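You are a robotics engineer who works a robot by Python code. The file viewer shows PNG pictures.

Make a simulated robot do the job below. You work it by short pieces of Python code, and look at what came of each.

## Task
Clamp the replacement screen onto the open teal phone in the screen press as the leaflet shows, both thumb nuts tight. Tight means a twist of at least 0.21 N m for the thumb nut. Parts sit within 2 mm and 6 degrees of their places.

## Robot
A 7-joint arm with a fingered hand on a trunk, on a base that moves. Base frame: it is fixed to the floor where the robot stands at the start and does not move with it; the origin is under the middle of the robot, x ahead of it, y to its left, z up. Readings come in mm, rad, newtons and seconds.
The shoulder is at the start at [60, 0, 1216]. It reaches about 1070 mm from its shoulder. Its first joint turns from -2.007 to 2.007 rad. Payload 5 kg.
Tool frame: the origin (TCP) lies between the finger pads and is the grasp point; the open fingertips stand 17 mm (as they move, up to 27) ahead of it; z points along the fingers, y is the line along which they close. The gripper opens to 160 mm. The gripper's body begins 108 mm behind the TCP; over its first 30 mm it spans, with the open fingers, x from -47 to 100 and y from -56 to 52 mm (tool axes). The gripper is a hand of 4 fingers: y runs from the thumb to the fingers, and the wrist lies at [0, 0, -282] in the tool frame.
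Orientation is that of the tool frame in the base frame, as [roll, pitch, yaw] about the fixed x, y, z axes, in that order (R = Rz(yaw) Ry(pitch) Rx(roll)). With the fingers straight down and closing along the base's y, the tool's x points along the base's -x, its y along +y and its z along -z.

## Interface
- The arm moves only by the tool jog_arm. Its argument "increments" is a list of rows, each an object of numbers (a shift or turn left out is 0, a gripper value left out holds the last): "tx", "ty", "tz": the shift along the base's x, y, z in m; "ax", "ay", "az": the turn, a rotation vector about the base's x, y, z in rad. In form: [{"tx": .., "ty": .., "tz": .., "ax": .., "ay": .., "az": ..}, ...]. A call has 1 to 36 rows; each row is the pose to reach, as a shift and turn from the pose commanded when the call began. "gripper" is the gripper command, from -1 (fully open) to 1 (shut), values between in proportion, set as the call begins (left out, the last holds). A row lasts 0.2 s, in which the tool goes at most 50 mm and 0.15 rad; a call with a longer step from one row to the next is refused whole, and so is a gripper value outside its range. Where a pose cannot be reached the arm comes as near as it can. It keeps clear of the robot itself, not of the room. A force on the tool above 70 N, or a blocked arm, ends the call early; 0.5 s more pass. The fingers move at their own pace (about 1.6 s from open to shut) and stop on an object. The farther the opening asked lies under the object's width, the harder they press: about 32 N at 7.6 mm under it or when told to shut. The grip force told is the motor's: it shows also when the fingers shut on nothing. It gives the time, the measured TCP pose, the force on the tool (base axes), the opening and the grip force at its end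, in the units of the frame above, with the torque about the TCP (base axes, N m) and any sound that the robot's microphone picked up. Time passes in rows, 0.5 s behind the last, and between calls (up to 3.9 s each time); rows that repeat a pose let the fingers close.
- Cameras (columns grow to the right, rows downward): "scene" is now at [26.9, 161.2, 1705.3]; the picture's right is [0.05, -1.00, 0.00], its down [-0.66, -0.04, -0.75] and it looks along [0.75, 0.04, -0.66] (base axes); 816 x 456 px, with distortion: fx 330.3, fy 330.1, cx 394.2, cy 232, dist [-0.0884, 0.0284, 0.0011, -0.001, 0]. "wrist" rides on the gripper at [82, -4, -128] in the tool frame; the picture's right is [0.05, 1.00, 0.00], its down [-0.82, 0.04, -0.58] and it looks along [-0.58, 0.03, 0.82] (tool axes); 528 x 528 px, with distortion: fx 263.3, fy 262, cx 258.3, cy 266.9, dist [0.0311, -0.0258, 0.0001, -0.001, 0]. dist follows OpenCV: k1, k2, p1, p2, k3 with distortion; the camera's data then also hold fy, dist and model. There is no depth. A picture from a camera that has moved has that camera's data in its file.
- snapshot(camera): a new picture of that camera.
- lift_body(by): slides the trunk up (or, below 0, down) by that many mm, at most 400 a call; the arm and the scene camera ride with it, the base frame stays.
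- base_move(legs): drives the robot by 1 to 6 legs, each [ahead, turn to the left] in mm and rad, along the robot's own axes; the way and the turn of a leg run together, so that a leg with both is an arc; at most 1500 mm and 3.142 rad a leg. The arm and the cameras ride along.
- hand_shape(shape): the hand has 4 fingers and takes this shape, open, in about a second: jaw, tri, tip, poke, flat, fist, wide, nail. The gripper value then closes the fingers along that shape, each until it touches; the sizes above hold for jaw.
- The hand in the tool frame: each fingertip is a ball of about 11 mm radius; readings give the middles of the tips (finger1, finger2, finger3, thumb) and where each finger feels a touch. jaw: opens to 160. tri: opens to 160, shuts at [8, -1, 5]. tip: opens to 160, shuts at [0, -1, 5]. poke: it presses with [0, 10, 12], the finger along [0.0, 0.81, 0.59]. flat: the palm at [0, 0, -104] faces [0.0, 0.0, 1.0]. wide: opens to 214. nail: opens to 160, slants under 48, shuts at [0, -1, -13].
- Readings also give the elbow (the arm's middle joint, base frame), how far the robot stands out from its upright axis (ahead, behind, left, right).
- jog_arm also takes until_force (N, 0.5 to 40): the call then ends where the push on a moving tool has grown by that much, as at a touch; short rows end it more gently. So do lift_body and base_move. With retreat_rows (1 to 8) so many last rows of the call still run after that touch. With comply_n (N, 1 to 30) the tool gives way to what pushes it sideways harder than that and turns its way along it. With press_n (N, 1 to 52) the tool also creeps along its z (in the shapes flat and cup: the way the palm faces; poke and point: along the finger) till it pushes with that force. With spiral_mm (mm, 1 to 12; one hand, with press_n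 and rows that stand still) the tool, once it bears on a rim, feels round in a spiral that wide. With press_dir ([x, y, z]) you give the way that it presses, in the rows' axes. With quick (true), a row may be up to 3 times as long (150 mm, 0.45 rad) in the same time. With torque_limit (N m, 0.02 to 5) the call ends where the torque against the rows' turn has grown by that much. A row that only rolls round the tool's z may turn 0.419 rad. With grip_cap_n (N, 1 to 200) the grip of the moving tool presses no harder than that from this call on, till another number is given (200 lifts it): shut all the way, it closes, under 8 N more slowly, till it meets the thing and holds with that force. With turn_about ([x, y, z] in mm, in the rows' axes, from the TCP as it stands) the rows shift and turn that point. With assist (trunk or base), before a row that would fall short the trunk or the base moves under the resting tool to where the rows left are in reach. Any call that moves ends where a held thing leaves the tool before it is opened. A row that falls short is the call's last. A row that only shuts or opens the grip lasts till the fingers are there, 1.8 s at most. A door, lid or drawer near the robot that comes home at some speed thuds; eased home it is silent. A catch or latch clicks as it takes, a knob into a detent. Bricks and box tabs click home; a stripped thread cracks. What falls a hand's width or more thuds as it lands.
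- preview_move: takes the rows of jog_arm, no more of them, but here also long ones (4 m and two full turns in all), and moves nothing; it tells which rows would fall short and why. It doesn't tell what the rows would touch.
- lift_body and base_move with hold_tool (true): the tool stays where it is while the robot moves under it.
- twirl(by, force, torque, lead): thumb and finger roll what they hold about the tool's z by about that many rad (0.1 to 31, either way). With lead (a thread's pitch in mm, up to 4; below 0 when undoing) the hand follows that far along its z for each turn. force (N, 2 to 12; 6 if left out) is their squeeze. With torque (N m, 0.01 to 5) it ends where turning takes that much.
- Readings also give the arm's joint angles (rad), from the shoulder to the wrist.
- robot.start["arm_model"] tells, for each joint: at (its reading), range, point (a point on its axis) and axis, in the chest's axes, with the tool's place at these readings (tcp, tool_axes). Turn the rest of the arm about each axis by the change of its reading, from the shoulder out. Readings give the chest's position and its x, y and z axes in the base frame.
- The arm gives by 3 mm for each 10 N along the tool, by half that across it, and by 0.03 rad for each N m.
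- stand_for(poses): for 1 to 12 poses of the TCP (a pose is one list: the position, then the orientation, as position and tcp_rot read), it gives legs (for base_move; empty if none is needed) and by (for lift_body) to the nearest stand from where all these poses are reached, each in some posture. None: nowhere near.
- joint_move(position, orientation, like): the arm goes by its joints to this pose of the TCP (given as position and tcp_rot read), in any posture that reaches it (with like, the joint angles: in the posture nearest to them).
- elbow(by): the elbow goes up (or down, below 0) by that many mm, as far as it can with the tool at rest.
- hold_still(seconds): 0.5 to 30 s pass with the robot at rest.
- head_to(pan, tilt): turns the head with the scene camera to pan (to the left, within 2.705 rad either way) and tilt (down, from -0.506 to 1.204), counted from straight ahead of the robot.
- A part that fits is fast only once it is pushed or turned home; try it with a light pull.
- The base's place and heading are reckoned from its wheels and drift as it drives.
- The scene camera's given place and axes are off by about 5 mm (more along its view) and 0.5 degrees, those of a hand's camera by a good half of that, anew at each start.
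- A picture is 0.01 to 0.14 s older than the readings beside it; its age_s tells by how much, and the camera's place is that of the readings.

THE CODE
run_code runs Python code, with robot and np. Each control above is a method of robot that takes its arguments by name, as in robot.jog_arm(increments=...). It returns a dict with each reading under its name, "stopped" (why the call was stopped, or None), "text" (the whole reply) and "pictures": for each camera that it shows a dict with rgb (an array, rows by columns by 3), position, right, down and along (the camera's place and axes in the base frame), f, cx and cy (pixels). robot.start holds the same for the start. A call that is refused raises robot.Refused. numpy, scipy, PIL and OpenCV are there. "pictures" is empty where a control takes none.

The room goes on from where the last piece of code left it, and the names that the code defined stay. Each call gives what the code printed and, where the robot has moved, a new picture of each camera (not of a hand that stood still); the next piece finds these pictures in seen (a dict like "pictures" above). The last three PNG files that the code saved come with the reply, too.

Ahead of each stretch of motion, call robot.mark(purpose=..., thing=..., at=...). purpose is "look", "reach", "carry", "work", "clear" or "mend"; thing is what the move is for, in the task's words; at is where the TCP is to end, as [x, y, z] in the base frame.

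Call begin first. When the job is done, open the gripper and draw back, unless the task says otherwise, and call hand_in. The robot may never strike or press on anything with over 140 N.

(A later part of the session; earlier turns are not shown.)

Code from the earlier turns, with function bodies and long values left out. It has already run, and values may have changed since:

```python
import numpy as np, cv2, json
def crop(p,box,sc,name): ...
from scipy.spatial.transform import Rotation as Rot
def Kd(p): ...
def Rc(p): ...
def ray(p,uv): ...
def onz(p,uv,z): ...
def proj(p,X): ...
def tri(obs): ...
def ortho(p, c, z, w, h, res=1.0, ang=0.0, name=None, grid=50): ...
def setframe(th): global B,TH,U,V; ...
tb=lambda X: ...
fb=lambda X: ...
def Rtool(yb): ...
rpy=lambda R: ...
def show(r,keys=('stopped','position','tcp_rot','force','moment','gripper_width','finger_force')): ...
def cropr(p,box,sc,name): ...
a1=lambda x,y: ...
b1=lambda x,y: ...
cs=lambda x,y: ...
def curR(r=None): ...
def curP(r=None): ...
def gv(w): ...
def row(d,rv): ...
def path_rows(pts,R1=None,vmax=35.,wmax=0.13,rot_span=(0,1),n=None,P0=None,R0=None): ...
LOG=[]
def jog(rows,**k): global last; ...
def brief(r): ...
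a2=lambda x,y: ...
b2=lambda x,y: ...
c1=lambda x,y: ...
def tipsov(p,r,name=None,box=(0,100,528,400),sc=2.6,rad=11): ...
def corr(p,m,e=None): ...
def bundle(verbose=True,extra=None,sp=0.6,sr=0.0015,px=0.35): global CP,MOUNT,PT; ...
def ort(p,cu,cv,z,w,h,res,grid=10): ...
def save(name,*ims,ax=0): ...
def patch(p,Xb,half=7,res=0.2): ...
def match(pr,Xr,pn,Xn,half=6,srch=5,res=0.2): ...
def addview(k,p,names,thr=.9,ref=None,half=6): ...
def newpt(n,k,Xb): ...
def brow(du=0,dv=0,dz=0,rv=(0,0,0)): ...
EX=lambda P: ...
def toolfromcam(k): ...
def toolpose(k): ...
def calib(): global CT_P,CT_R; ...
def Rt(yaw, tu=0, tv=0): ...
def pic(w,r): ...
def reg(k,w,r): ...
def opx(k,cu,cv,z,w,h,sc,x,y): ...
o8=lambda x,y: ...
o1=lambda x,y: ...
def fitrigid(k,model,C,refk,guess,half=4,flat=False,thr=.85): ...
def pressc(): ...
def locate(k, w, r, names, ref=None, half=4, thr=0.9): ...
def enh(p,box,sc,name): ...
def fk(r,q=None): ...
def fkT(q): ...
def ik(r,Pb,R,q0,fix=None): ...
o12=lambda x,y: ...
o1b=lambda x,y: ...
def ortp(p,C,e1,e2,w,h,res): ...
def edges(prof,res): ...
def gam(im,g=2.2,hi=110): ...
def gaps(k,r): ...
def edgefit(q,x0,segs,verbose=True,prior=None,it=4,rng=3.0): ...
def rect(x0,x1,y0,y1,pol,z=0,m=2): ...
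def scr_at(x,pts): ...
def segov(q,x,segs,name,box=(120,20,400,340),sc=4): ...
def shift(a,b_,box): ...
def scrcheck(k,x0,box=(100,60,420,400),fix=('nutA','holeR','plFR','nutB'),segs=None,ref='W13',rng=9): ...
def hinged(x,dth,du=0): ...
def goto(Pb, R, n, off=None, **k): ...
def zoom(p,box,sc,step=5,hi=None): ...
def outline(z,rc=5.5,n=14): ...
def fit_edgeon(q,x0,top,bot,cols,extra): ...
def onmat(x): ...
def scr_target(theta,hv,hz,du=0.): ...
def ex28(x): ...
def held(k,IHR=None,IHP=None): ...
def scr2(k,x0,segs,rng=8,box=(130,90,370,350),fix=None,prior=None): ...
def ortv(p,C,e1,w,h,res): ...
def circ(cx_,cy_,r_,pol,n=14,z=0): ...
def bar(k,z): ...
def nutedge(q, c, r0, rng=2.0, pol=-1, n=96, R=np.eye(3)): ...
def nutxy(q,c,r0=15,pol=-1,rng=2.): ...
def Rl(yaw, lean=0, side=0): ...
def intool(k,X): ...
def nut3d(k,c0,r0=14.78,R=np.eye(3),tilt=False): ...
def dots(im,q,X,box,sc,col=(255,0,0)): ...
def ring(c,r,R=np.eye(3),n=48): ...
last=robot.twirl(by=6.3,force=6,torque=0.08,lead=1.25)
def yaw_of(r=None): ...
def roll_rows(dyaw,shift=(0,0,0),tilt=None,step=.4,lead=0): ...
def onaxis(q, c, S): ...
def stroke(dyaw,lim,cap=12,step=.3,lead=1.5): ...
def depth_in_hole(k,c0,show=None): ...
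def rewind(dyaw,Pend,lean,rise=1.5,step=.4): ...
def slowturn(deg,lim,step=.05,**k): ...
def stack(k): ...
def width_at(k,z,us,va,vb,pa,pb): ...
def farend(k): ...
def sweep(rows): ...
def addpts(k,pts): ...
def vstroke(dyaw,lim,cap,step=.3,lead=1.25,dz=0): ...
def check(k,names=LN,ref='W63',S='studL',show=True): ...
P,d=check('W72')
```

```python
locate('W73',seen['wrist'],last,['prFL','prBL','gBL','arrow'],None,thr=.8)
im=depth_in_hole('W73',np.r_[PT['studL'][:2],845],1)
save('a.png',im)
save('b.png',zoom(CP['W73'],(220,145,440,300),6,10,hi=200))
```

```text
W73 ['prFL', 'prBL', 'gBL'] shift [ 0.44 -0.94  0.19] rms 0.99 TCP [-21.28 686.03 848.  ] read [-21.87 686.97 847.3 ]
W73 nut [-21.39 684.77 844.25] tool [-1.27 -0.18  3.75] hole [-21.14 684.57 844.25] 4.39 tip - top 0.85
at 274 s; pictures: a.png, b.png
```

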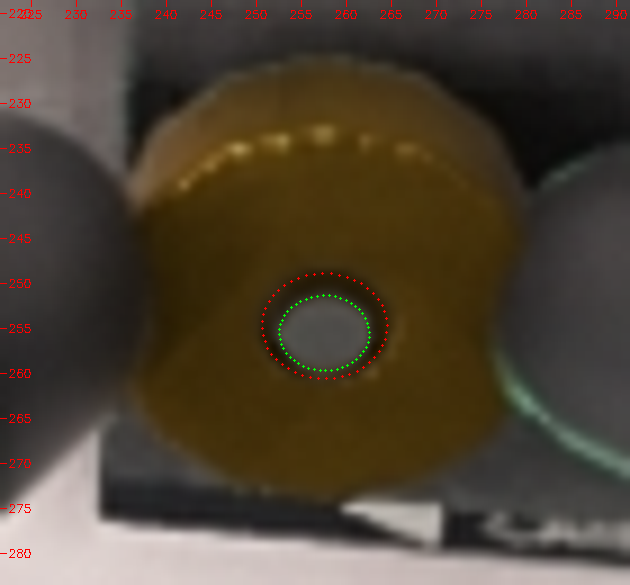

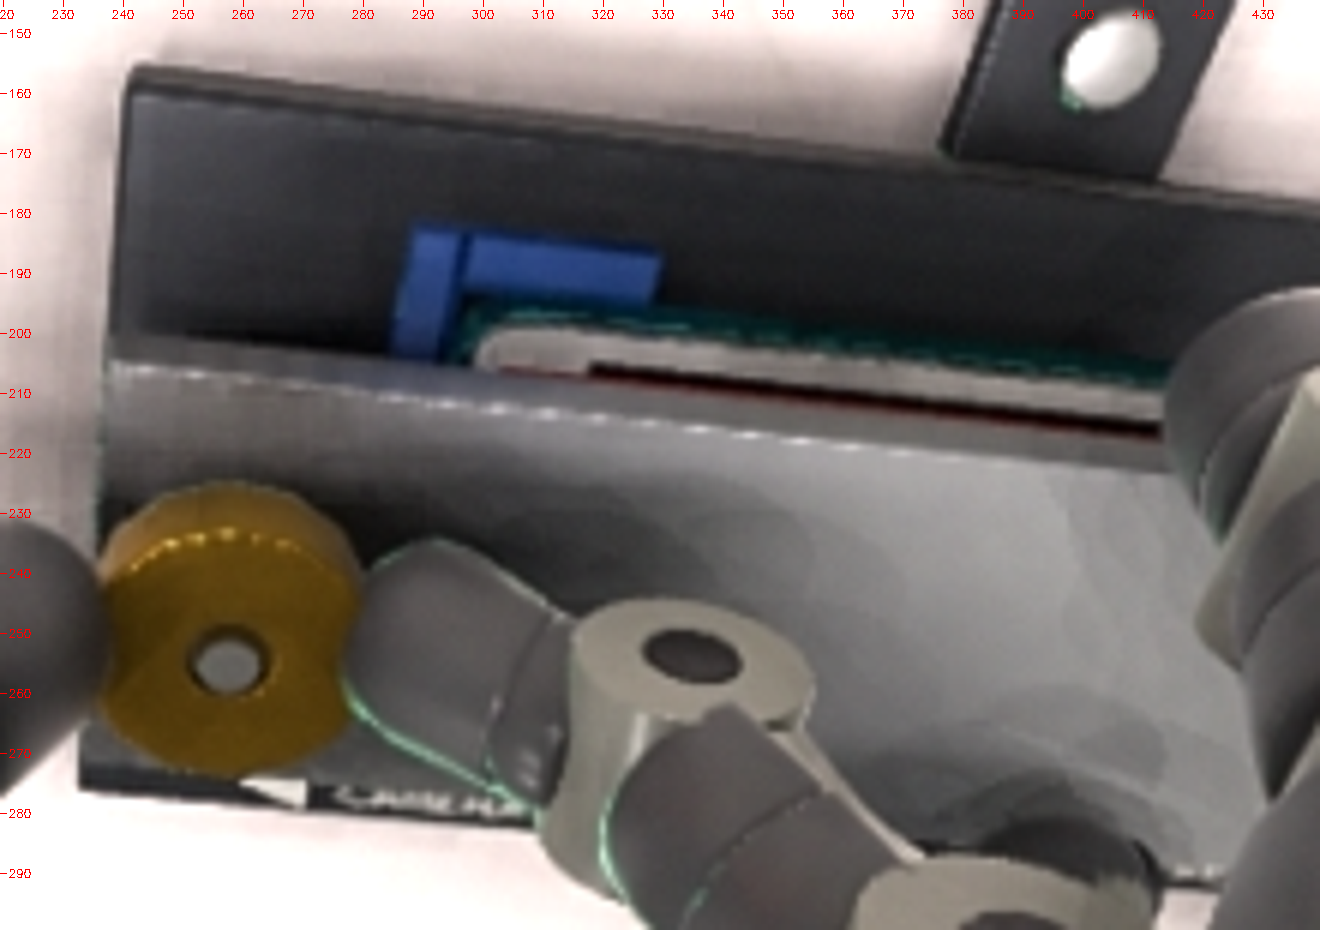

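```python
y0=yaw_of()
slowturn(42,.11,.04,grip_cap_n=30,gripper=gv(10));print('turned',y0-yaw_of())
```

```text
t 274.7 stop stopped in row 4: the torque grew by the amount asked; the commanded pose is now the measured one | pos [-21.88 687.19 847.3 ] yaw -0.51 tilt(u,v) 0.21 0.34 | F [-0.16  0.39 -0.5 ] M [ 0.   -0.07  0.13] | w 23.7 f 30.4
    {'fingertips': [[29.8, 95.7, 4.1], [0.1, 20.6, 6.1], [-29.6, 94.5, 4.8], [-0.1, -24.1, 3.5]], 'touch': [None, [-1.6, 15.1, 7.8], None, [1.7, -15.1, 3.7]], 'joint angles': [-0.508, 0.712, -0.407, 2.189, 0.66, 0.433, 0.942], "joints allow a turn about the tool's z of": [2.618, -5.585], 'stopped in row 4': 'the torque grew by the amount asked; the commanded pose is now the measured one'}
turned 3.438778093917917
at 275 s; pictures: scene, wrist
```

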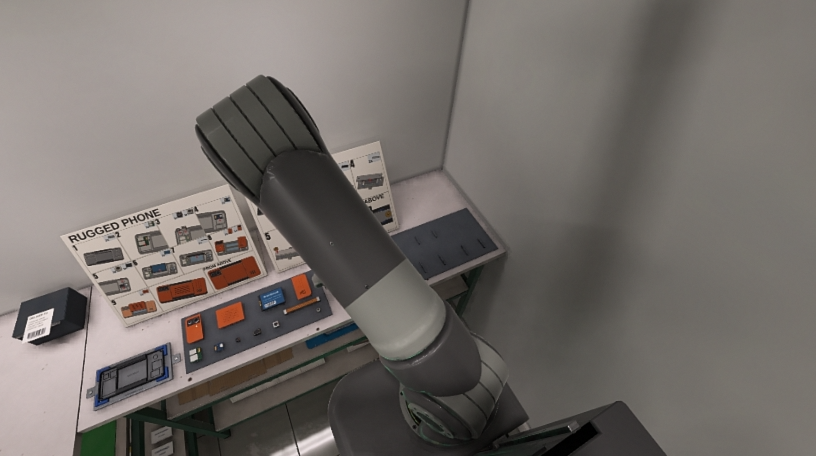

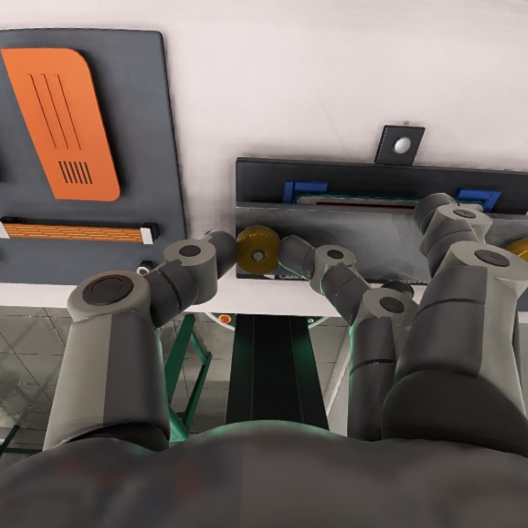

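```python
P=tb(curP())
robot.mark(purpose='clear',thing='thumb nut',at=list(map(float,fb(P+[0,0,25]))))
jog([brow(0,0,.3)],gripper=gv(42))
robot.mark(purpose='reach',thing='thumb nut',at=list(map(float,fb([146.3,684.8,849]))))
P=tb(curP())
def path_turn(pts,dyaw,lean,n,span=(.05,.95)):
    rows=path_rows(pts,None,n=n);R0=curR();A=np.radians(dyaw)
    cv_=Rot.from_matrix(Rl(yaw_of()+dyaw,lean)@(Rot.from_rotvec([0,0,A]).as_matrix()@R0).T).as_rotvec()
    t=np.linspace(0,1,201);v=np.minimum(1,np.minimum(t,1-t)/.08);sg=np.cumsum(v);sg=(sg-sg[0])/(sg[-1]-sg[0]);out=[]
    for k,r_ in enumerate(rows):
        f=np.interp(np.clip(((k+1)/n-span[0])/(span[1]-span[0]),0,1),t,sg)
        rv=(Rot.from_rotvec(cv_*f)*Rot.from_rotvec([0,0,A*f])).as_rotvec()
        if abs(A*f)>np.pi: n_=np.linalg.norm(rv);rv=rv/n_*(n_-2*np.pi)
        out.append(dict(r_,ax=float(rv[0]),ay=float(rv[1]),az=float(rv[2])))
    return out
rows=path_turn([P+[0,0,42],[146,685,890],[146,685,852]],220-yaw_of(),0,31,(0.02,.98))
for o_ in sweep(rows): print(o_)
print(robot.preview_move(increments=rows)['text'][:100])
```

```text
t 276.2 stop None | pos [-22.03 687.36 847.8 ] yaw -0.91 tilt(u,v) 0.10 0.46 | F [ 0.74 -0.3   1.6 ] M [-0.06 -0.02  0.  ] | w 45.9 f 0.1
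    {'fingertips': [[30.0, 124.4, -14.2], [-0.7, 34.7, 5.4], [-30.3, 124.1, -14.0], [-0.5, -32.7, 3.4]], 'touch': [None, [-5.1, 34.3, 17.6], None, None], 'joint angles': [-0.508, 0.71, -0.408, 2.189, 0.661, 0.435, 0.944], "joints allow a turn about the tool's z of": [2.618, -5.585]}
([-22.0, 687.0, 849.0], 399, 109, 829)
([-22.0, 687.0, 851.0], 398, 105, 831)
([-22.0, 687.0, 854.0], 396, 95, 834)
([-22.0, 687.0, 859.0], 396, 83, 839)
([-22.0, 687.0, 865.0], 399, 73, 845)
([-20.0, 687.0, 872.0], 402, 65, 852)
([-15.0, 687.0, 879.0], 404, 58, 859)
([-7.0, 687.0, 883.0], 405, 52, 863)
([2.0, 687.0, 885.0], 408, 48, 865)
([11.0, 687.0, 887.0], 413, 44, 867)
([20.0, 687.0, 888.0], 419, 43, 868)
([29.0, 687.0, 889.0], 426, 44, 869)
([38.0, 687.0, 889.0], 417, 47, 870)
([47.0, 686.0, 890.0], 408, 45, 870)
([57.0, 686.0, 890.0], 396, 44, 870)
([66.0, 686.0, 890.0], 384, 46, 870)
([75.0, 686.0, 890.0], 372, 50, 870)
([84.0, 686.0, 890.0], 362, 57, 870)
([93.0, 686.0, 889.0], 353, 65, 869)
([102.0, 686.0, 889.0], 337, 74, 869)
([111.0, 685.0, 888.0], 323, 85, 868)
([120.0, 685.0, 886.0], 310, 98, 866)
([129.0, 685.0, 884.0], 299, 111, 864)
([137.0, 685.0, 881.0], 290, 124, 861)
([144.0, 685.0, 875.0], 284, 137, 855)
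([146.0, 685.0, 868.0], 284, 130, 848)
([146.0, 685.0, 862.0], 287, 123, 842)
([146.0, 685.0, 858.0], 292, 117, 838)
([146.0, 685.0, 854.0], 297, 113, 834)
([146.0, 685.0, 853.0], 296, 111, 833)
([146.0, 685.0, 852.0], 296, 111, 832)
every row is in reach
fingertips at the last pose, as now bent (base frame): [[565.0, 157.0, 866.0],
at 276 s; pictures: scene, wrist
```

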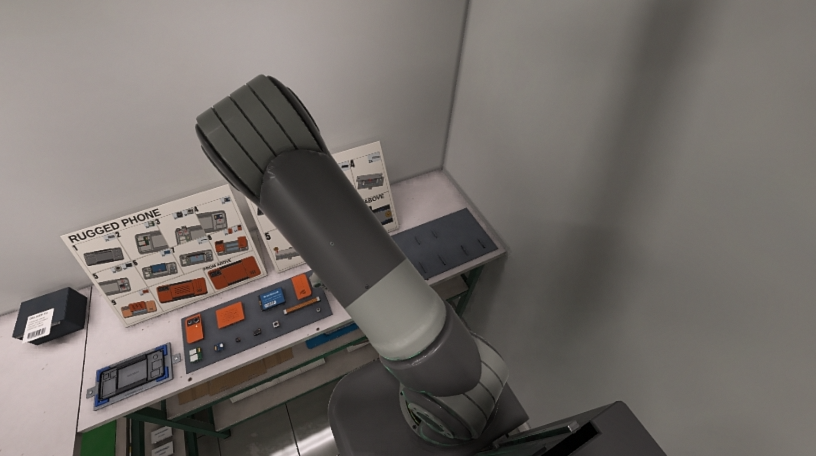

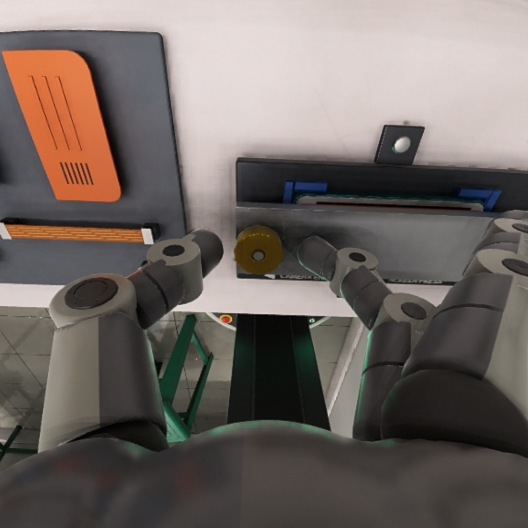

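```python
rows=path_turn([P+[0,0,42],[146,685,890],[146,684.6,850.3]],220-yaw_of(),0,31,(0.02,.98))
jog(rows)
```

```text
t 282.6 stop None | pos [146.33 683.3  851.8 ] yaw -139.97 tilt(u,v) 0.00 -0.15 | F [0.53 1.29 0.  ] M [ 0.03 -0.05 -0.01] | w 42.1 f 0.0
    {'fingertips': [[30.0, 124.7, -15.7], [-0.1, 31.2, 6.5], [-30.3, 118.9, -9.7], [-0.5, -32.7, 3.4]], 'joint angles': [0.595, 0.703, 0.368, 2.164, -0.778, 0.447, -2.054], "joints allow a turn about the tool's z of": [6.283, -1.222]}
at 283 s; pictures: scene, wrist
```

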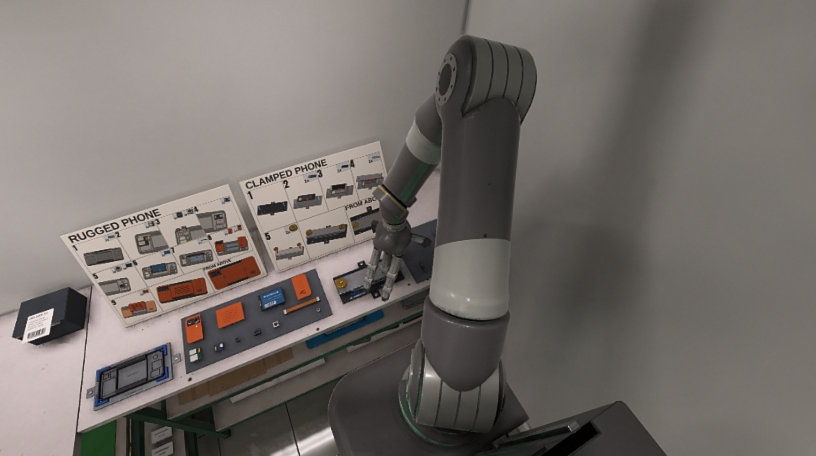

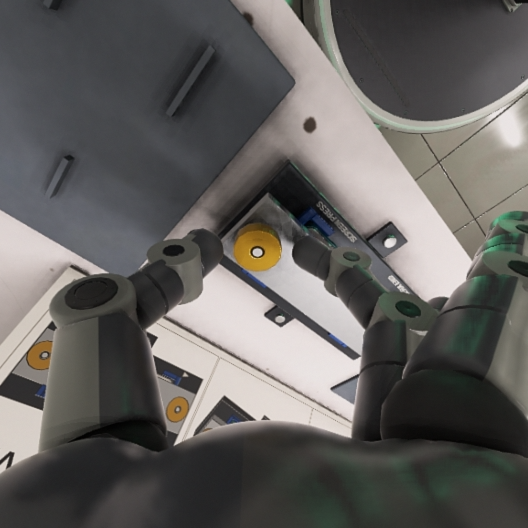

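```python
addpts('W63',dict(r1=[160.5,639.6,809.7],r2=[110,644,809.7],r3=[131,650,815.3],r4=[166.2,616.9,803]))
RN=['l4','l5','l6','l9','l10','l11','r1','r2','r3','stain','prBR']
P,d=check('W75',RN,'W63','studR')
print(proj(CP['W75'],fb(PT['studR'])))
```

```text
W75 ['l4', 'l5', 'l10', 'l11', 'r2', 'r3', 'stain'] shift [ 0.36  0.37 -0.51] rms 1.17 TCP [146.77 683.82 851.22] read [146.33 683.3  851.8 ]
W75 nut [145.56 685.91 841.92] tool [-2.4  -0.43  9.29] hole [145.18 686.06 841.92] 4.44 tip - top 0.50
TCP [146.77 683.82 851.22] shift to centre [-0.62  0.42  0.  ]
[[257.05 252.59]]
at 283 s; pictures: a.png
```

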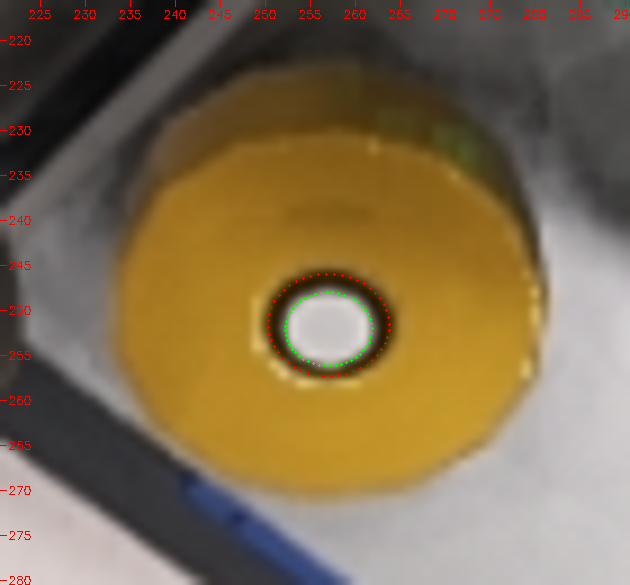

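```python
robot.mark(purpose='work',thing='thumb nut',at=list(map(float,fb([146.3,684.6,849]))))
jog([brow(-.4,.3,-2.1)]*2,gripper=gv(10),grip_cap_n=30)
y0=yaw_of()
vstroke(190,.12,30,step=.1,lead=0);print('turned',(y0-yaw_of())%360)
```

```text
t 283.5 stop None | pos [147.39 684.05 849.  ] yaw -140.09 tilt(u,v) -0.05 -0.26 | F [-0.1 -0.5  0.4] M [-0.03  0.04 -0.03] | w 22.9 f 30.4
    {'fingertips': [[29.5, 120.9, -11.5], [-0.4, 21.4, 6.8], [-30.3, 118.9, -9.7], [0.5, -23.9, 4.3]], 'touch': [None, [1.4, 14.6, 6.0], None, [-2.0, -15.4, 3.4]], 'joint angles': [0.592, 0.709, 0.363, 2.162, -0.78, 0.443, -2.049], "joints allow a turn about the tool's z of": [6.283, -1.222]}
t 287.2 stop stopped in row 17: the torque grew by the amount asked; the commanded pose is now the measured one | pos [146.66 685.43 847.9 ] yaw 138.43 tilt(u,v) 0.10 0.06 | F [ 0.89  1.36 -0.2 ] M [ 0.04 -0.01  0.05] | w 23.5 f 29.5
    {'fingertips': [[29.8, 94.7, 3.8], [-0.4, 21.4, 6.8], [-28.9, 95.3, 5.4], [0.5, -23.9, 4.3]], 'touch': [None, [0.0, 14.0, 5.5], None, [0.7, -15.6, 4.9]], 'joint angles': [0.347, 0.674, 0.093, 2.161, -0.281, 0.361, -1.021], "joints allow a turn about the tool's z of": [5.585, -2.618], 'stopped in row 17': 'the torque grew by the amount asked; the commanded pose is now the measured one'}
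turned 81.48466616657396
at 287 s; pictures: scene, wrist
```

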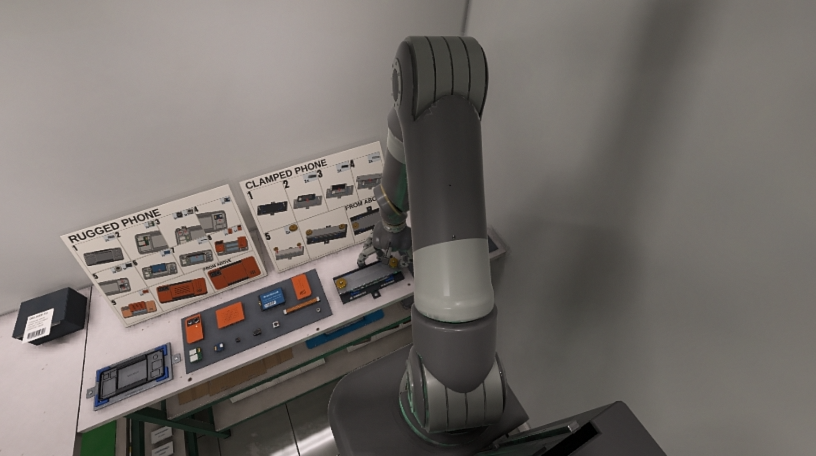

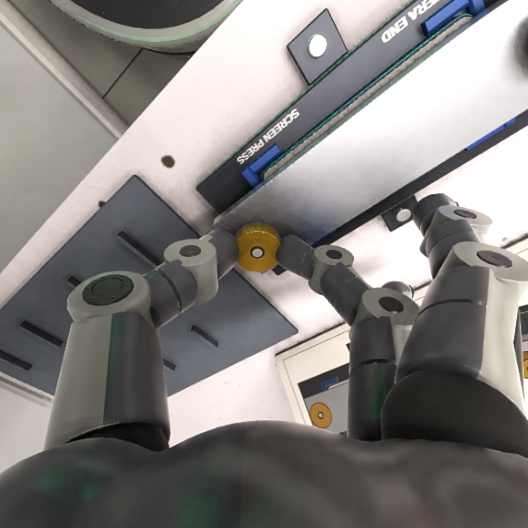

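```python
reg('W76',seen['wrist'],last)
jog([brow()],gripper=gv(38))
Pm=(tb(LOG[-1]['position'])+tb(LOG[-2]['position']))/2
rows=path_turn([tb(curP())+[-.5,-.4,-.7]],218-yaw_of(),3.,12,(0,1))
jog(rows)
```

```text
t 288.7 stop None | pos [146.8  684.72 848.7 ] yaw 138.31 tilt(u,v) -0.07 0.06 | F [ 0.27 -0.65  2.3 ] M [0.03 0.06 0.03] | w 40.3 f 0.0
    {'mean force': [0.68, -0.35, 0.74], 'fingertips': [[29.8, 125.6, -15.2], [0.3, 30.8, 5.8], [-29.8, 119.7, -10.4], [-0.4, -32.7, 4.5]], 'touch': [None, [-1.2, 29.8, 17.6], None, None], 'joint angles': [0.351, 0.674, 0.094, 2.162, -0.279, 0.363, -1.023], "joints allow a turn about the tool's z of": [5.585, -2.618]}
t 291.4 stop None | pos [146.11 684.36 849.2 ] yaw -141.47 tilt(u,v) -2.28 -1.97 | F [-0.08 -0.18  0.  ] M [0.04 0.02 0.02] | w 38.3 f 0.1
    {'fingertips': [[29.8, 125.6, -15.2], [-0.4, 29.9, 6.7], [-30.2, 121.5, -11.8], [-0.4, -32.7, 4.5]], 'joint angles': [0.665, 0.744, 0.431, 2.126, -0.768, 0.518, -2.103], "joints allow a turn about the tool's z of": [6.283, -1.222]}
at 291 s; pictures: scene, wrist
```

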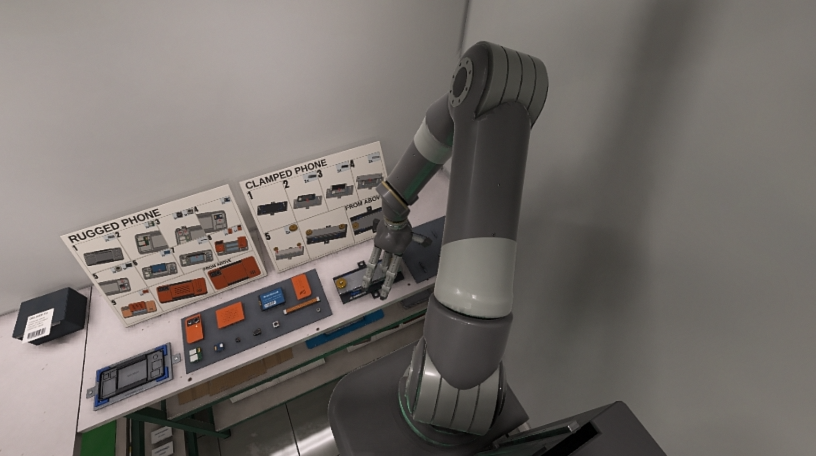

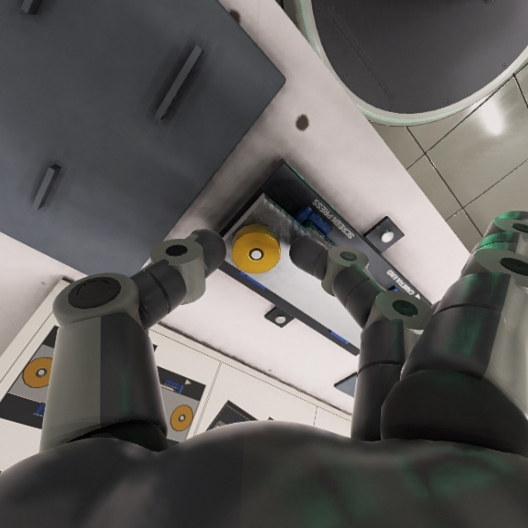

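```python
P,d=check('W77',RN,'W63','studR')
print(proj(CP['W77'],fb(PT['studR'])))
```

```text
W77 ['l4', 'l5', 'l10', 'l11', 'r2', 'stain'] shift [-0.1  -0.28 -1.06] rms 1.18 TCP [145.94 683.91 847.91] read [146.11 684.36 849.2 ]
W77 nut [145.05 686.17 841.03] tool [-2.35 -1.08  6.83] hole [144.59 686.51 841.03] 4.47 tip - top 0.70
TCP [145.94 683.91 847.91] shift to centre [0.2  0.35 0.  ]
[[255.94 254.72]]
at 291 s; pictures: a.png
```

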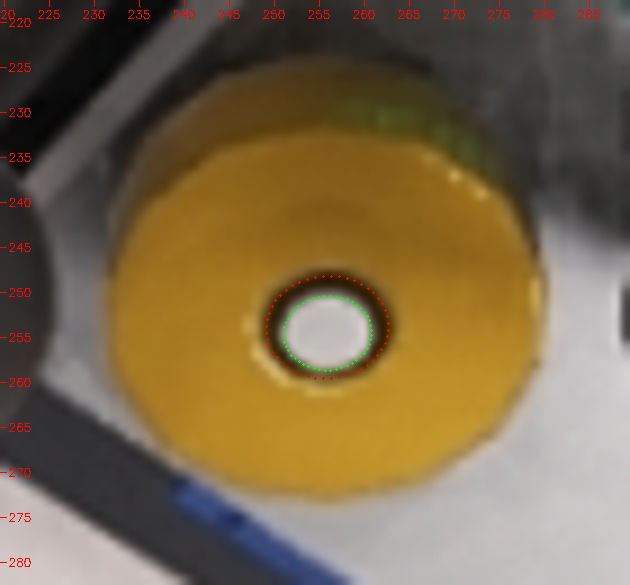

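```python
jog([brow(.2,.3,0)]*2,gripper=gv(8),grip_cap_n=32)
y0=yaw_of()
slowturn(72,.24,.04);print('turned',(y0-yaw_of())%360)
```

```text
t 292.9 stop None | pos [144.71 685.15 847.2 ] yaw -141.64 tilt(u,v) -2.17 -2.01 | F [2.9  0.75 1.1 ] M [ 0.   -0.12 -0.09] | w 23.4 f 32.1
    {'fingertips': [[29.2, 106.2, -0.3], [0.2, 21.2, 5.0], [-30.9, 102.9, 1.2], [-0.1, -23.7, 3.8]], 'touch': [None, [-0.4, 13.6, 4.9], None, [-1.0, -17.4, 6.6]], 'joint angles': [0.658, 0.742, 0.426, 2.126, -0.77, 0.515, -2.094], "joints allow a turn about the tool's z of": [6.283, -1.222]}
t 299.6 stop None | pos [144.79 685.34 847.  ] yaw 146.56 tilt(u,v) -2.67 1.63 | F [ 0.61 -2.2   0.7 ] M [0.01 0.04 0.07] | w 23.4 f 31.5
    {'fingertips': [[29.7, 107.1, -1.0], [-0.1, 21.3, 5.6], [-29.6, 98.4, 3.5], [-0.4, -23.1, 2.8]], 'touch': [None, [-0.7, 14.4, 5.9], None, [0.4, -13.6, 3.3]], 'joint angles': [0.473, 0.682, 0.192, 2.175, -0.318, 0.333, -1.162], "joints allow a turn about the tool's z of": [5.76, -2.443]}
turned 71.79665648872992
at 300 s; pictures: scene, wrist
```

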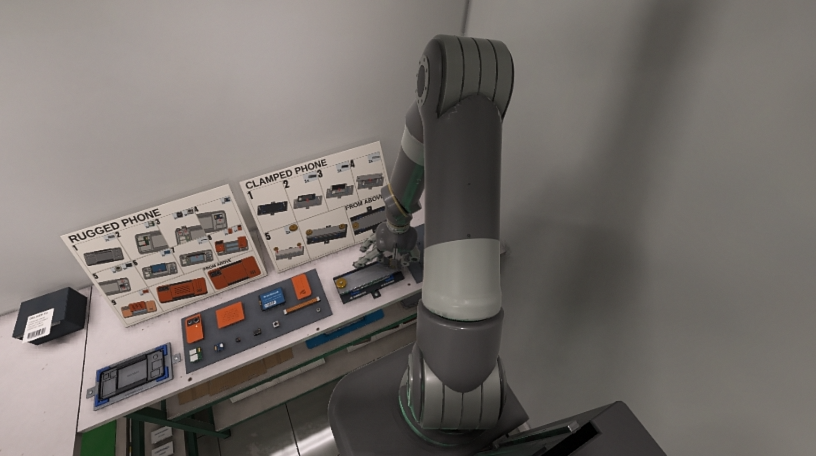

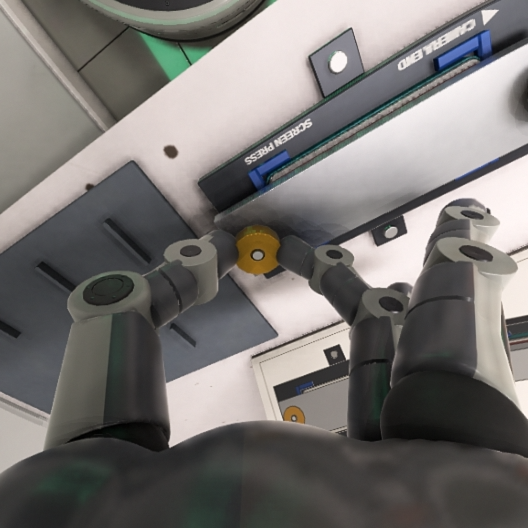

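```python
locate('W78',seen['wrist'],last,['prFR','prBR','stain','ptxt','ptxt2','arrow','l10','r2','l5'],None,thr=.85)
im=depth_in_hole('W78',np.r_[PT['studR'][:2],845],1);save('a.png',im)
save('b.png',ort(CP['W47'],75,665,819.3,200,50,.14),ort(CP['W78'],75,665,819.3,200,50,.14))
```

```text
W78 ['prBR', 'stain', 'ptxt', 'ptxt2', 'arrow', 'l10', 'r2', 'l5'] shift [ 1.45 -0.71 -0.03] rms 0.3 TCP [146.69 684.43 847.12] read [144.79 685.34 847.  ]
W78 nut [146.96 686.04 842.21] tool [-1.5   0.41  4.93] hole [147.71 686.25 842.21] 4.43 tip - top 0.75
at 300 s; pictures: a.png, b.png
```

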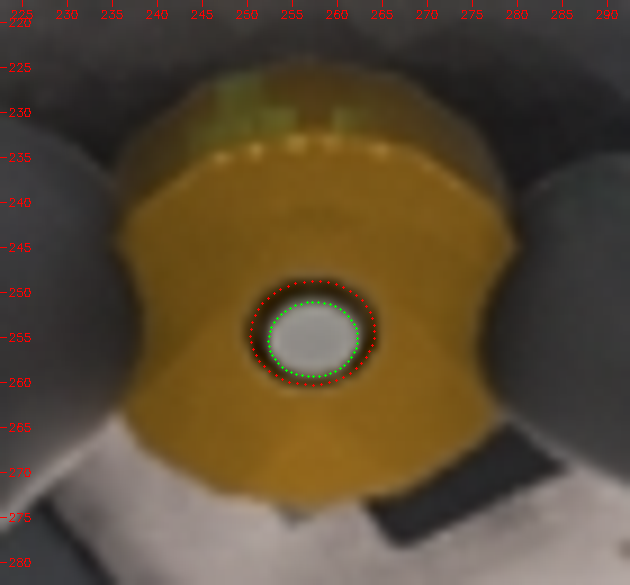

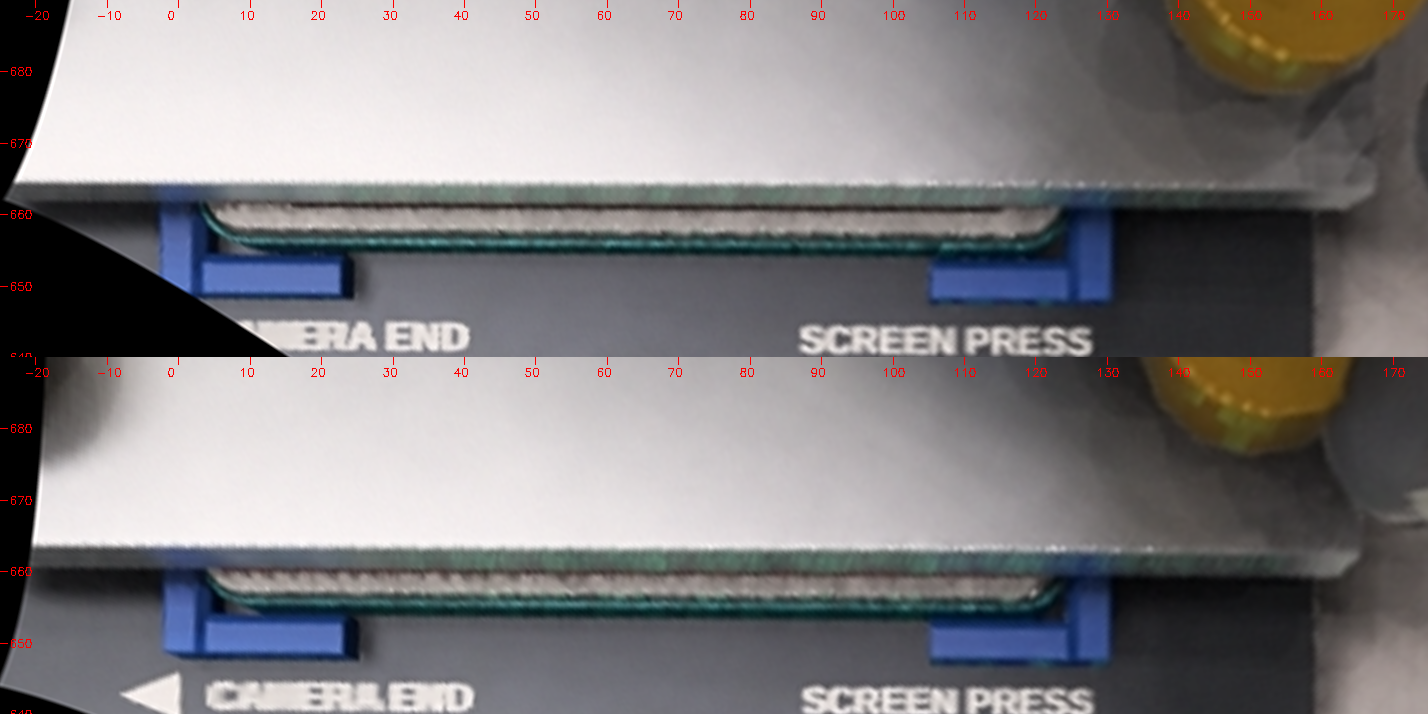

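```python
jog([brow()],gripper=gv(35))
jog(path_rows([tb(curP())+[.3,0,2.5]],Rl(yaw_of(),0),n=3))
```

```text
t 300.6 stop None | pos [144.96 685.48 847.1 ] yaw 146.45 tilt(u,v) -2.73 1.74 | F [ 0.32 -0.02  0.9 ] M [0.02 0.01 0.01] | w 33.5 f 0.1
    {'mean force': [-0.67, 0.02, 0.75], 'fingertips': [[29.7, 105.9, -0.4], [0.7, 25.5, 5.8], [-29.6, 98.4, 3.5], [-0.4, -28.7, 3.9]], 'touch': [None, [-2.8, 23.8, 17.9], None, None], 'joint angles': [0.471, 0.682, 0.19, 2.175, -0.318, 0.333, -1.161], "joints allow a turn about the tool's z of": [5.76, -2.443]}
t 301.7 stop None | pos [147.51 684.86 849.1 ] yaw 146.39 tilt(u,v) 0.33 -0.08 | F [ 0.03 -0.45  0.  ] M [ 0.03 -0.    0.02] | w 35.5 f 0.0
    {'fingertips': [[30.4, 118.6, -10.1], [0.1, 27.9, 5.8], [-29.9, 123.3, -13.1], [0.3, -30.0, 3.7]], 'joint angles': [0.363, 0.672, 0.117, 2.162, -0.346, 0.37, -1.1], "joints allow a turn about the tool's z of": [5.585, -2.443]}
at 302 s; pictures: scene, wrist
```

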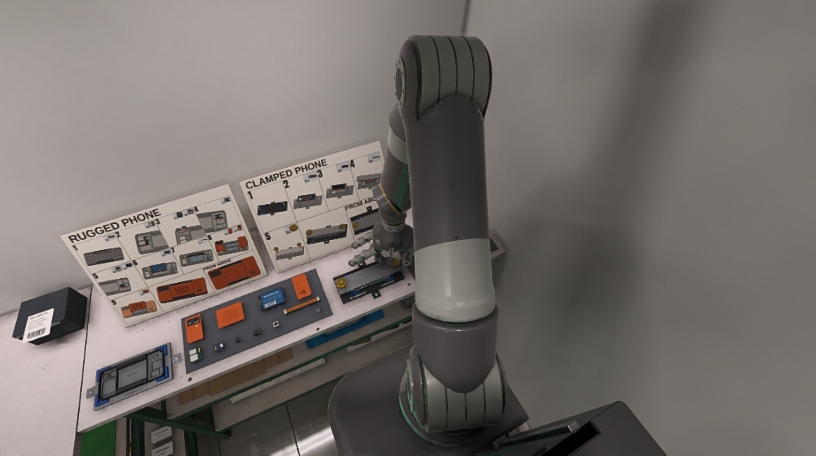

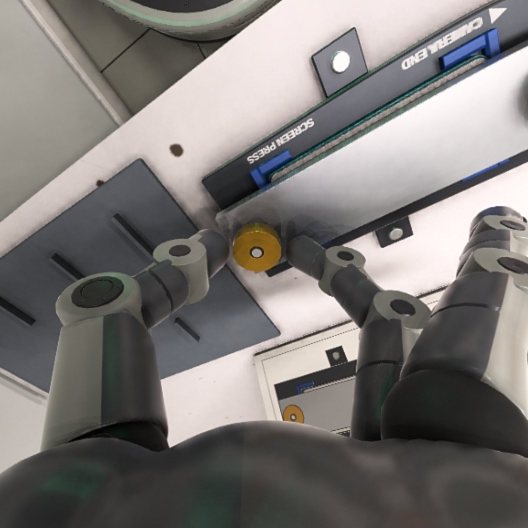

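```python
RN2=['prFR','prBR','stain','ptxt','ptxt2','arrow','l10','r2','l5']
P,d=check('W79',RN2,None,'studR');print(proj(CP['W79'],fb(PT['studR'])))
```

```text
W79 ['prFR', 'prBR', 'stain', 'ptxt', 'ptxt2', 'arrow', 'l10', 'r2', 'l5'] shift [-0.86 -0.51  0.67] rms 1.23 TCP [146.16 684.68 850.13] read [147.51 684.86 849.1 ]
W79 nut [147.36 685.49 842.83] tool [-1.32 -0.5   7.3 ] hole [147.77 685.74 842.83] 4.38 tip - top 0.70
TCP [146.16 684.68 850.13] shift to centre [-0.05  0.17  0.  ]
[[257.02 252.66]]
at 302 s; pictures: a.png
```

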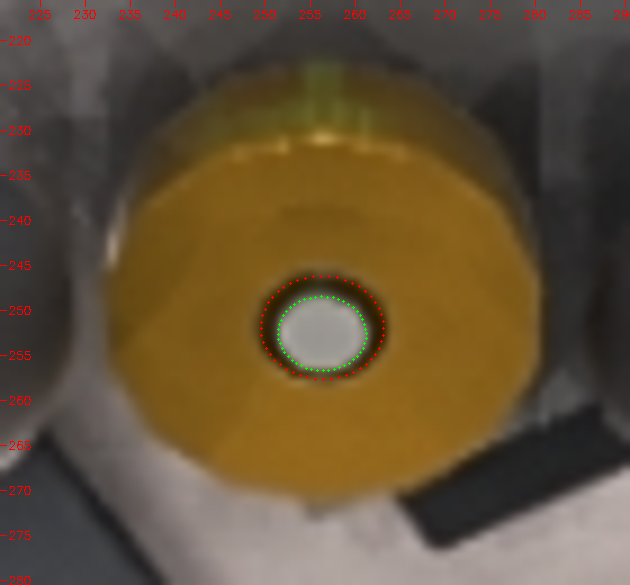

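```python
jog([brow()],gripper=gv(8),grip_cap_n=32)
y0=yaw_of()
vstroke(235,.16,32,step=.12,lead=0);print('turned',(y0-yaw_of())%360)
```

```text
t 302.8 stop None | pos [146.12 684.9  847.1 ] yaw 146.56 tilt(u,v) 0.33 -0.08 | F [ 0.4  -1.14 -0.4 ] M [-0.01 -0.02  0.09] | w 25.2 f 32.0
    {'mean force': [-0.07, -0.32, 0.56], 'fingertips': [[30.3, 113.0, -5.4], [-0.5, 21.3, 5.0], [-29.3, 113.0, -6.0], [0.3, -23.2, 3.1]], 'touch': [None, [-1.0, 14.7, 5.4], None, [1.8, -13.7, 3.2]], 'joint angles': [0.363, 0.674, 0.115, 2.162, -0.347, 0.37, -1.101], "joints allow a turn about the tool's z of": [5.585, -2.443]}
t 307.6 stop stopped in row 20: the torque grew by the amount asked; the commanded pose is now the measured one | pos [146.43 684.87 847.  ] yaw 21.03 tilt(u,v) -0.39 -0.21 | F [ 0.42 -0.82  0.1 ] M [0.   0.   0.14] | w 25.2 f 32.3
    {'fingertips': [[30.3, 97.5, 3.4], [-0.5, 21.3, 5.0], [-29.2, 99.3, 3.9], [0.3, -23.2, 3.1]], 'touch': [None, [-0.5, 13.3, 4.7], None, [0.5, -13.7, 4.2]], 'joint angles': [-0.028, 0.702, -0.328, 2.159, 0.51, 0.436, 0.291], "joints allow a turn about the tool's z of": [3.491, -4.712], 'stopped in row 20': 'the torque grew by the amount asked; the commanded pose is now the measured one'}
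turned 125.53484707130814
at 308 s; pictures: scene, wrist
```

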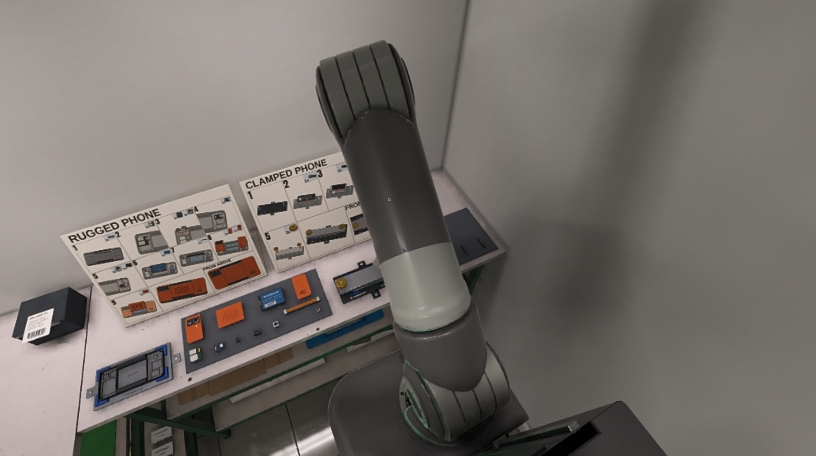

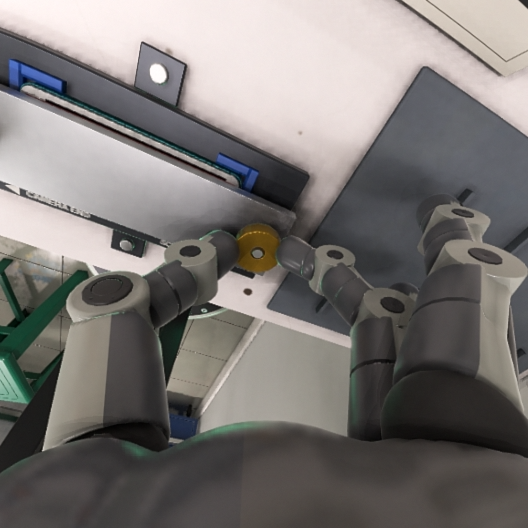

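```python
reg('W80',seen['wrist'],last)
y0=yaw_of()
slowturn(25,.16,.025);print('turned',(y0-yaw_of())%360);print(last['text'][:260])
```

```text
t 311.4 stop stopped in row 12: the torque grew by the amount asked; the commanded pose is now the measured one | pos [146.4  684.78 846.9 ] yaw 6.02 tilt(u,v) -0.55 -0.00 | F [ 1.13 -0.68 -0.5 ] M [-0.   -0.01  0.26] | w 25.2 f 32.4
    {'fingertips': [[30.3, 97.5, 3.4], [-0.5, 21.3, 5.0], [-29.2, 99.3, 3.9], [0.3, -23.2, 3.1]], 'touch': [None, [-1.1, 13.9, 5.4], None, [1.4, -14.1, 3.5]], 'joint angles': [-0.075, 0.712, -0.382, 2.162, 0.6, 0.456, 0.463], "joints allow a turn about the tool's z of": [3.142, -4.887], 'stopped in row 12': 'the torque grew by the amount asked; the commanded pose is now the measured one'}
turned 15.010509561801888
time_s: 311.4
position: [688.9, 125.6, 846.9]
tcp_rot: [-3.132, -0.001, 0.496]
force: [-0.2, -1.3, -0.5]
moment: [-0.01, 0.0, 0.26]
gripper_width: 25.2
finger_force: 32.4
shape: tip
fingertips: [[30.3, 97.5, 3.4], [-0.5, 21.3, 5.0], [-29.2, 99.3, 3.9], [0.3, -
at 311 s; pictures: scene, wrist
```

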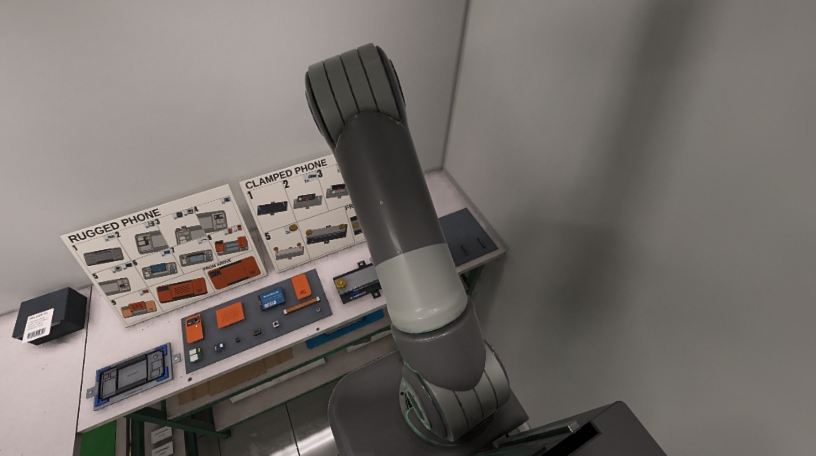

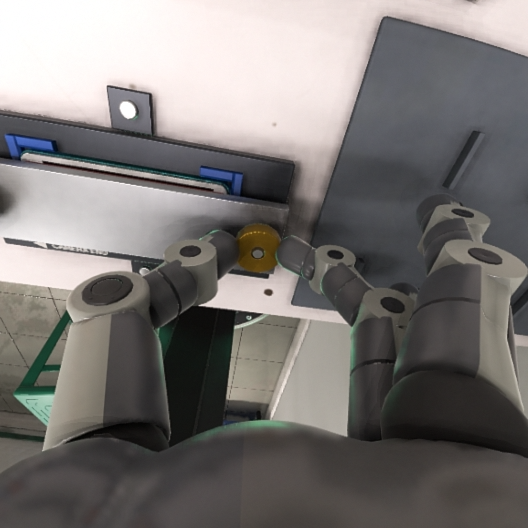

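```python
reg('W81',seen['wrist'],last)
for _ in range(2):
    last=robot.hold_still(seconds=.5);LOG.append(last);print(last['moment'],last['mean force'],last['touch'])
ims=[depth_in_hole(k,toolpose(k)[0]-[0,0,3.5],1) for k in ('W80','W81')]
save('a.png',*ims,ax=1)
```

```text
[-0.01, -0.03, 0.24] [-0.05, -0.72, -0.12] [None, [-0.1, 13.0, 5.3], None, [1.7, -13.8, 3.5]]
[0.0, 0.03, 0.24] [-0.54, -0.27, -0.36] [None, [-1.4, 14.2, 4.7], None, [1.1, -13.5, 3.5]]
W80 nut [146.16 683.43 841.19] tool [-1.02 -0.5   6.12] hole [146.62 683.14 841.19] 4.35 tip - top 0.90
W81 nut [146.23 684.   842.91] tool [-0.42 -0.33  4.75] hole [146.46 683.85 842.91] 4.31 tip - top 0.85
at 312 s; pictures: scene, wrist, a.png
```

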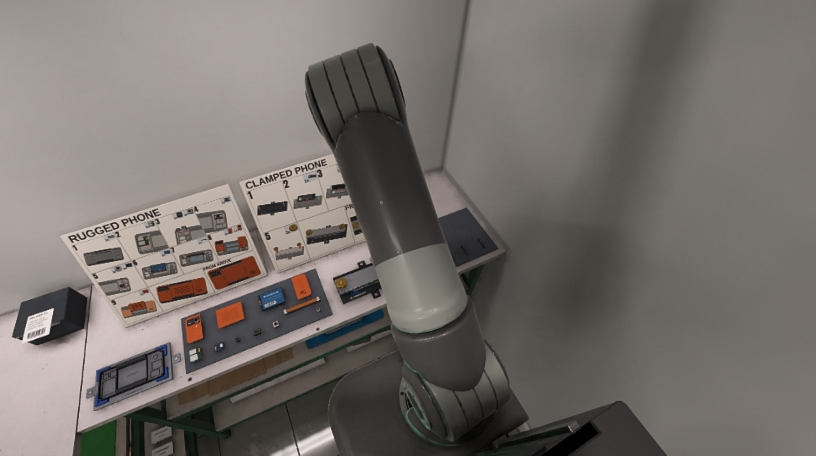

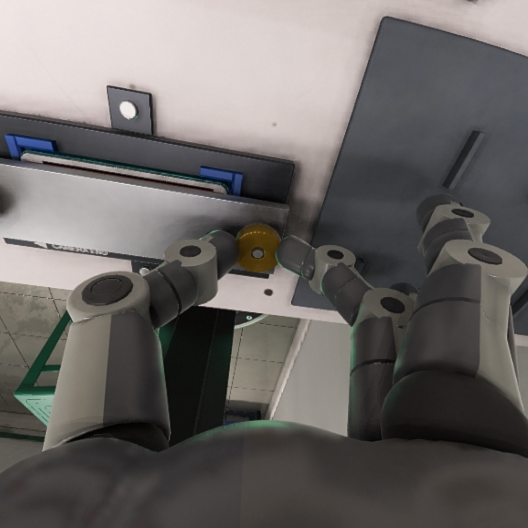

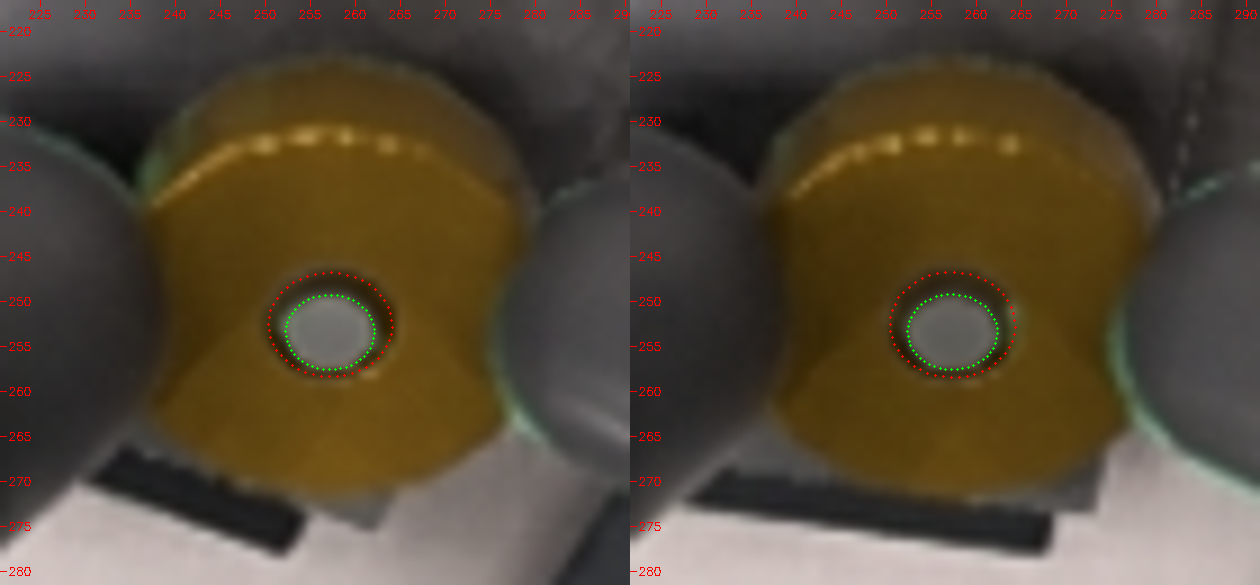

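```python
jog([row([0,0,0],[0,0,-a]) for a in (.018,.036,.052,.052)])
last=robot.hold_still(seconds=.5);LOG.append(last);print(last['moment'],last['mean force'],last['touch'],yaw_of())
```

```text
t 313.3 stop None | pos [146.4  684.78 846.8 ] yaw 3.16 tilt(u,v) -0.34 0.27 | F [-0.38 -0.39  0.6 ] M [ 0.02 -0.05  0.32] | w 25.5 f 32.3
    {'fingertips': [[30.3, 97.5, 3.4], [-0.5, 21.3, 5.0], [-29.2, 99.3, 3.9], [0.3, -23.2, 3.1]], 'touch': [None, [-1.0, 13.6, 5.2], None, [0.7, -14.1, 4.7]], 'joint angles': [-0.084, 0.714, -0.391, 2.164, 0.618, 0.457, 0.496], "joints allow a turn about the tool's z of": [3.142, -5.061]}
[0.01, 0.0, 0.33] [-0.46, -0.25, 0.0] [None, [-1.2, 13.6, 5.3], None, [0.9, -13.5, 3.8]] 3.155519850097763
at 314 s; pictures: scene, wrist
```

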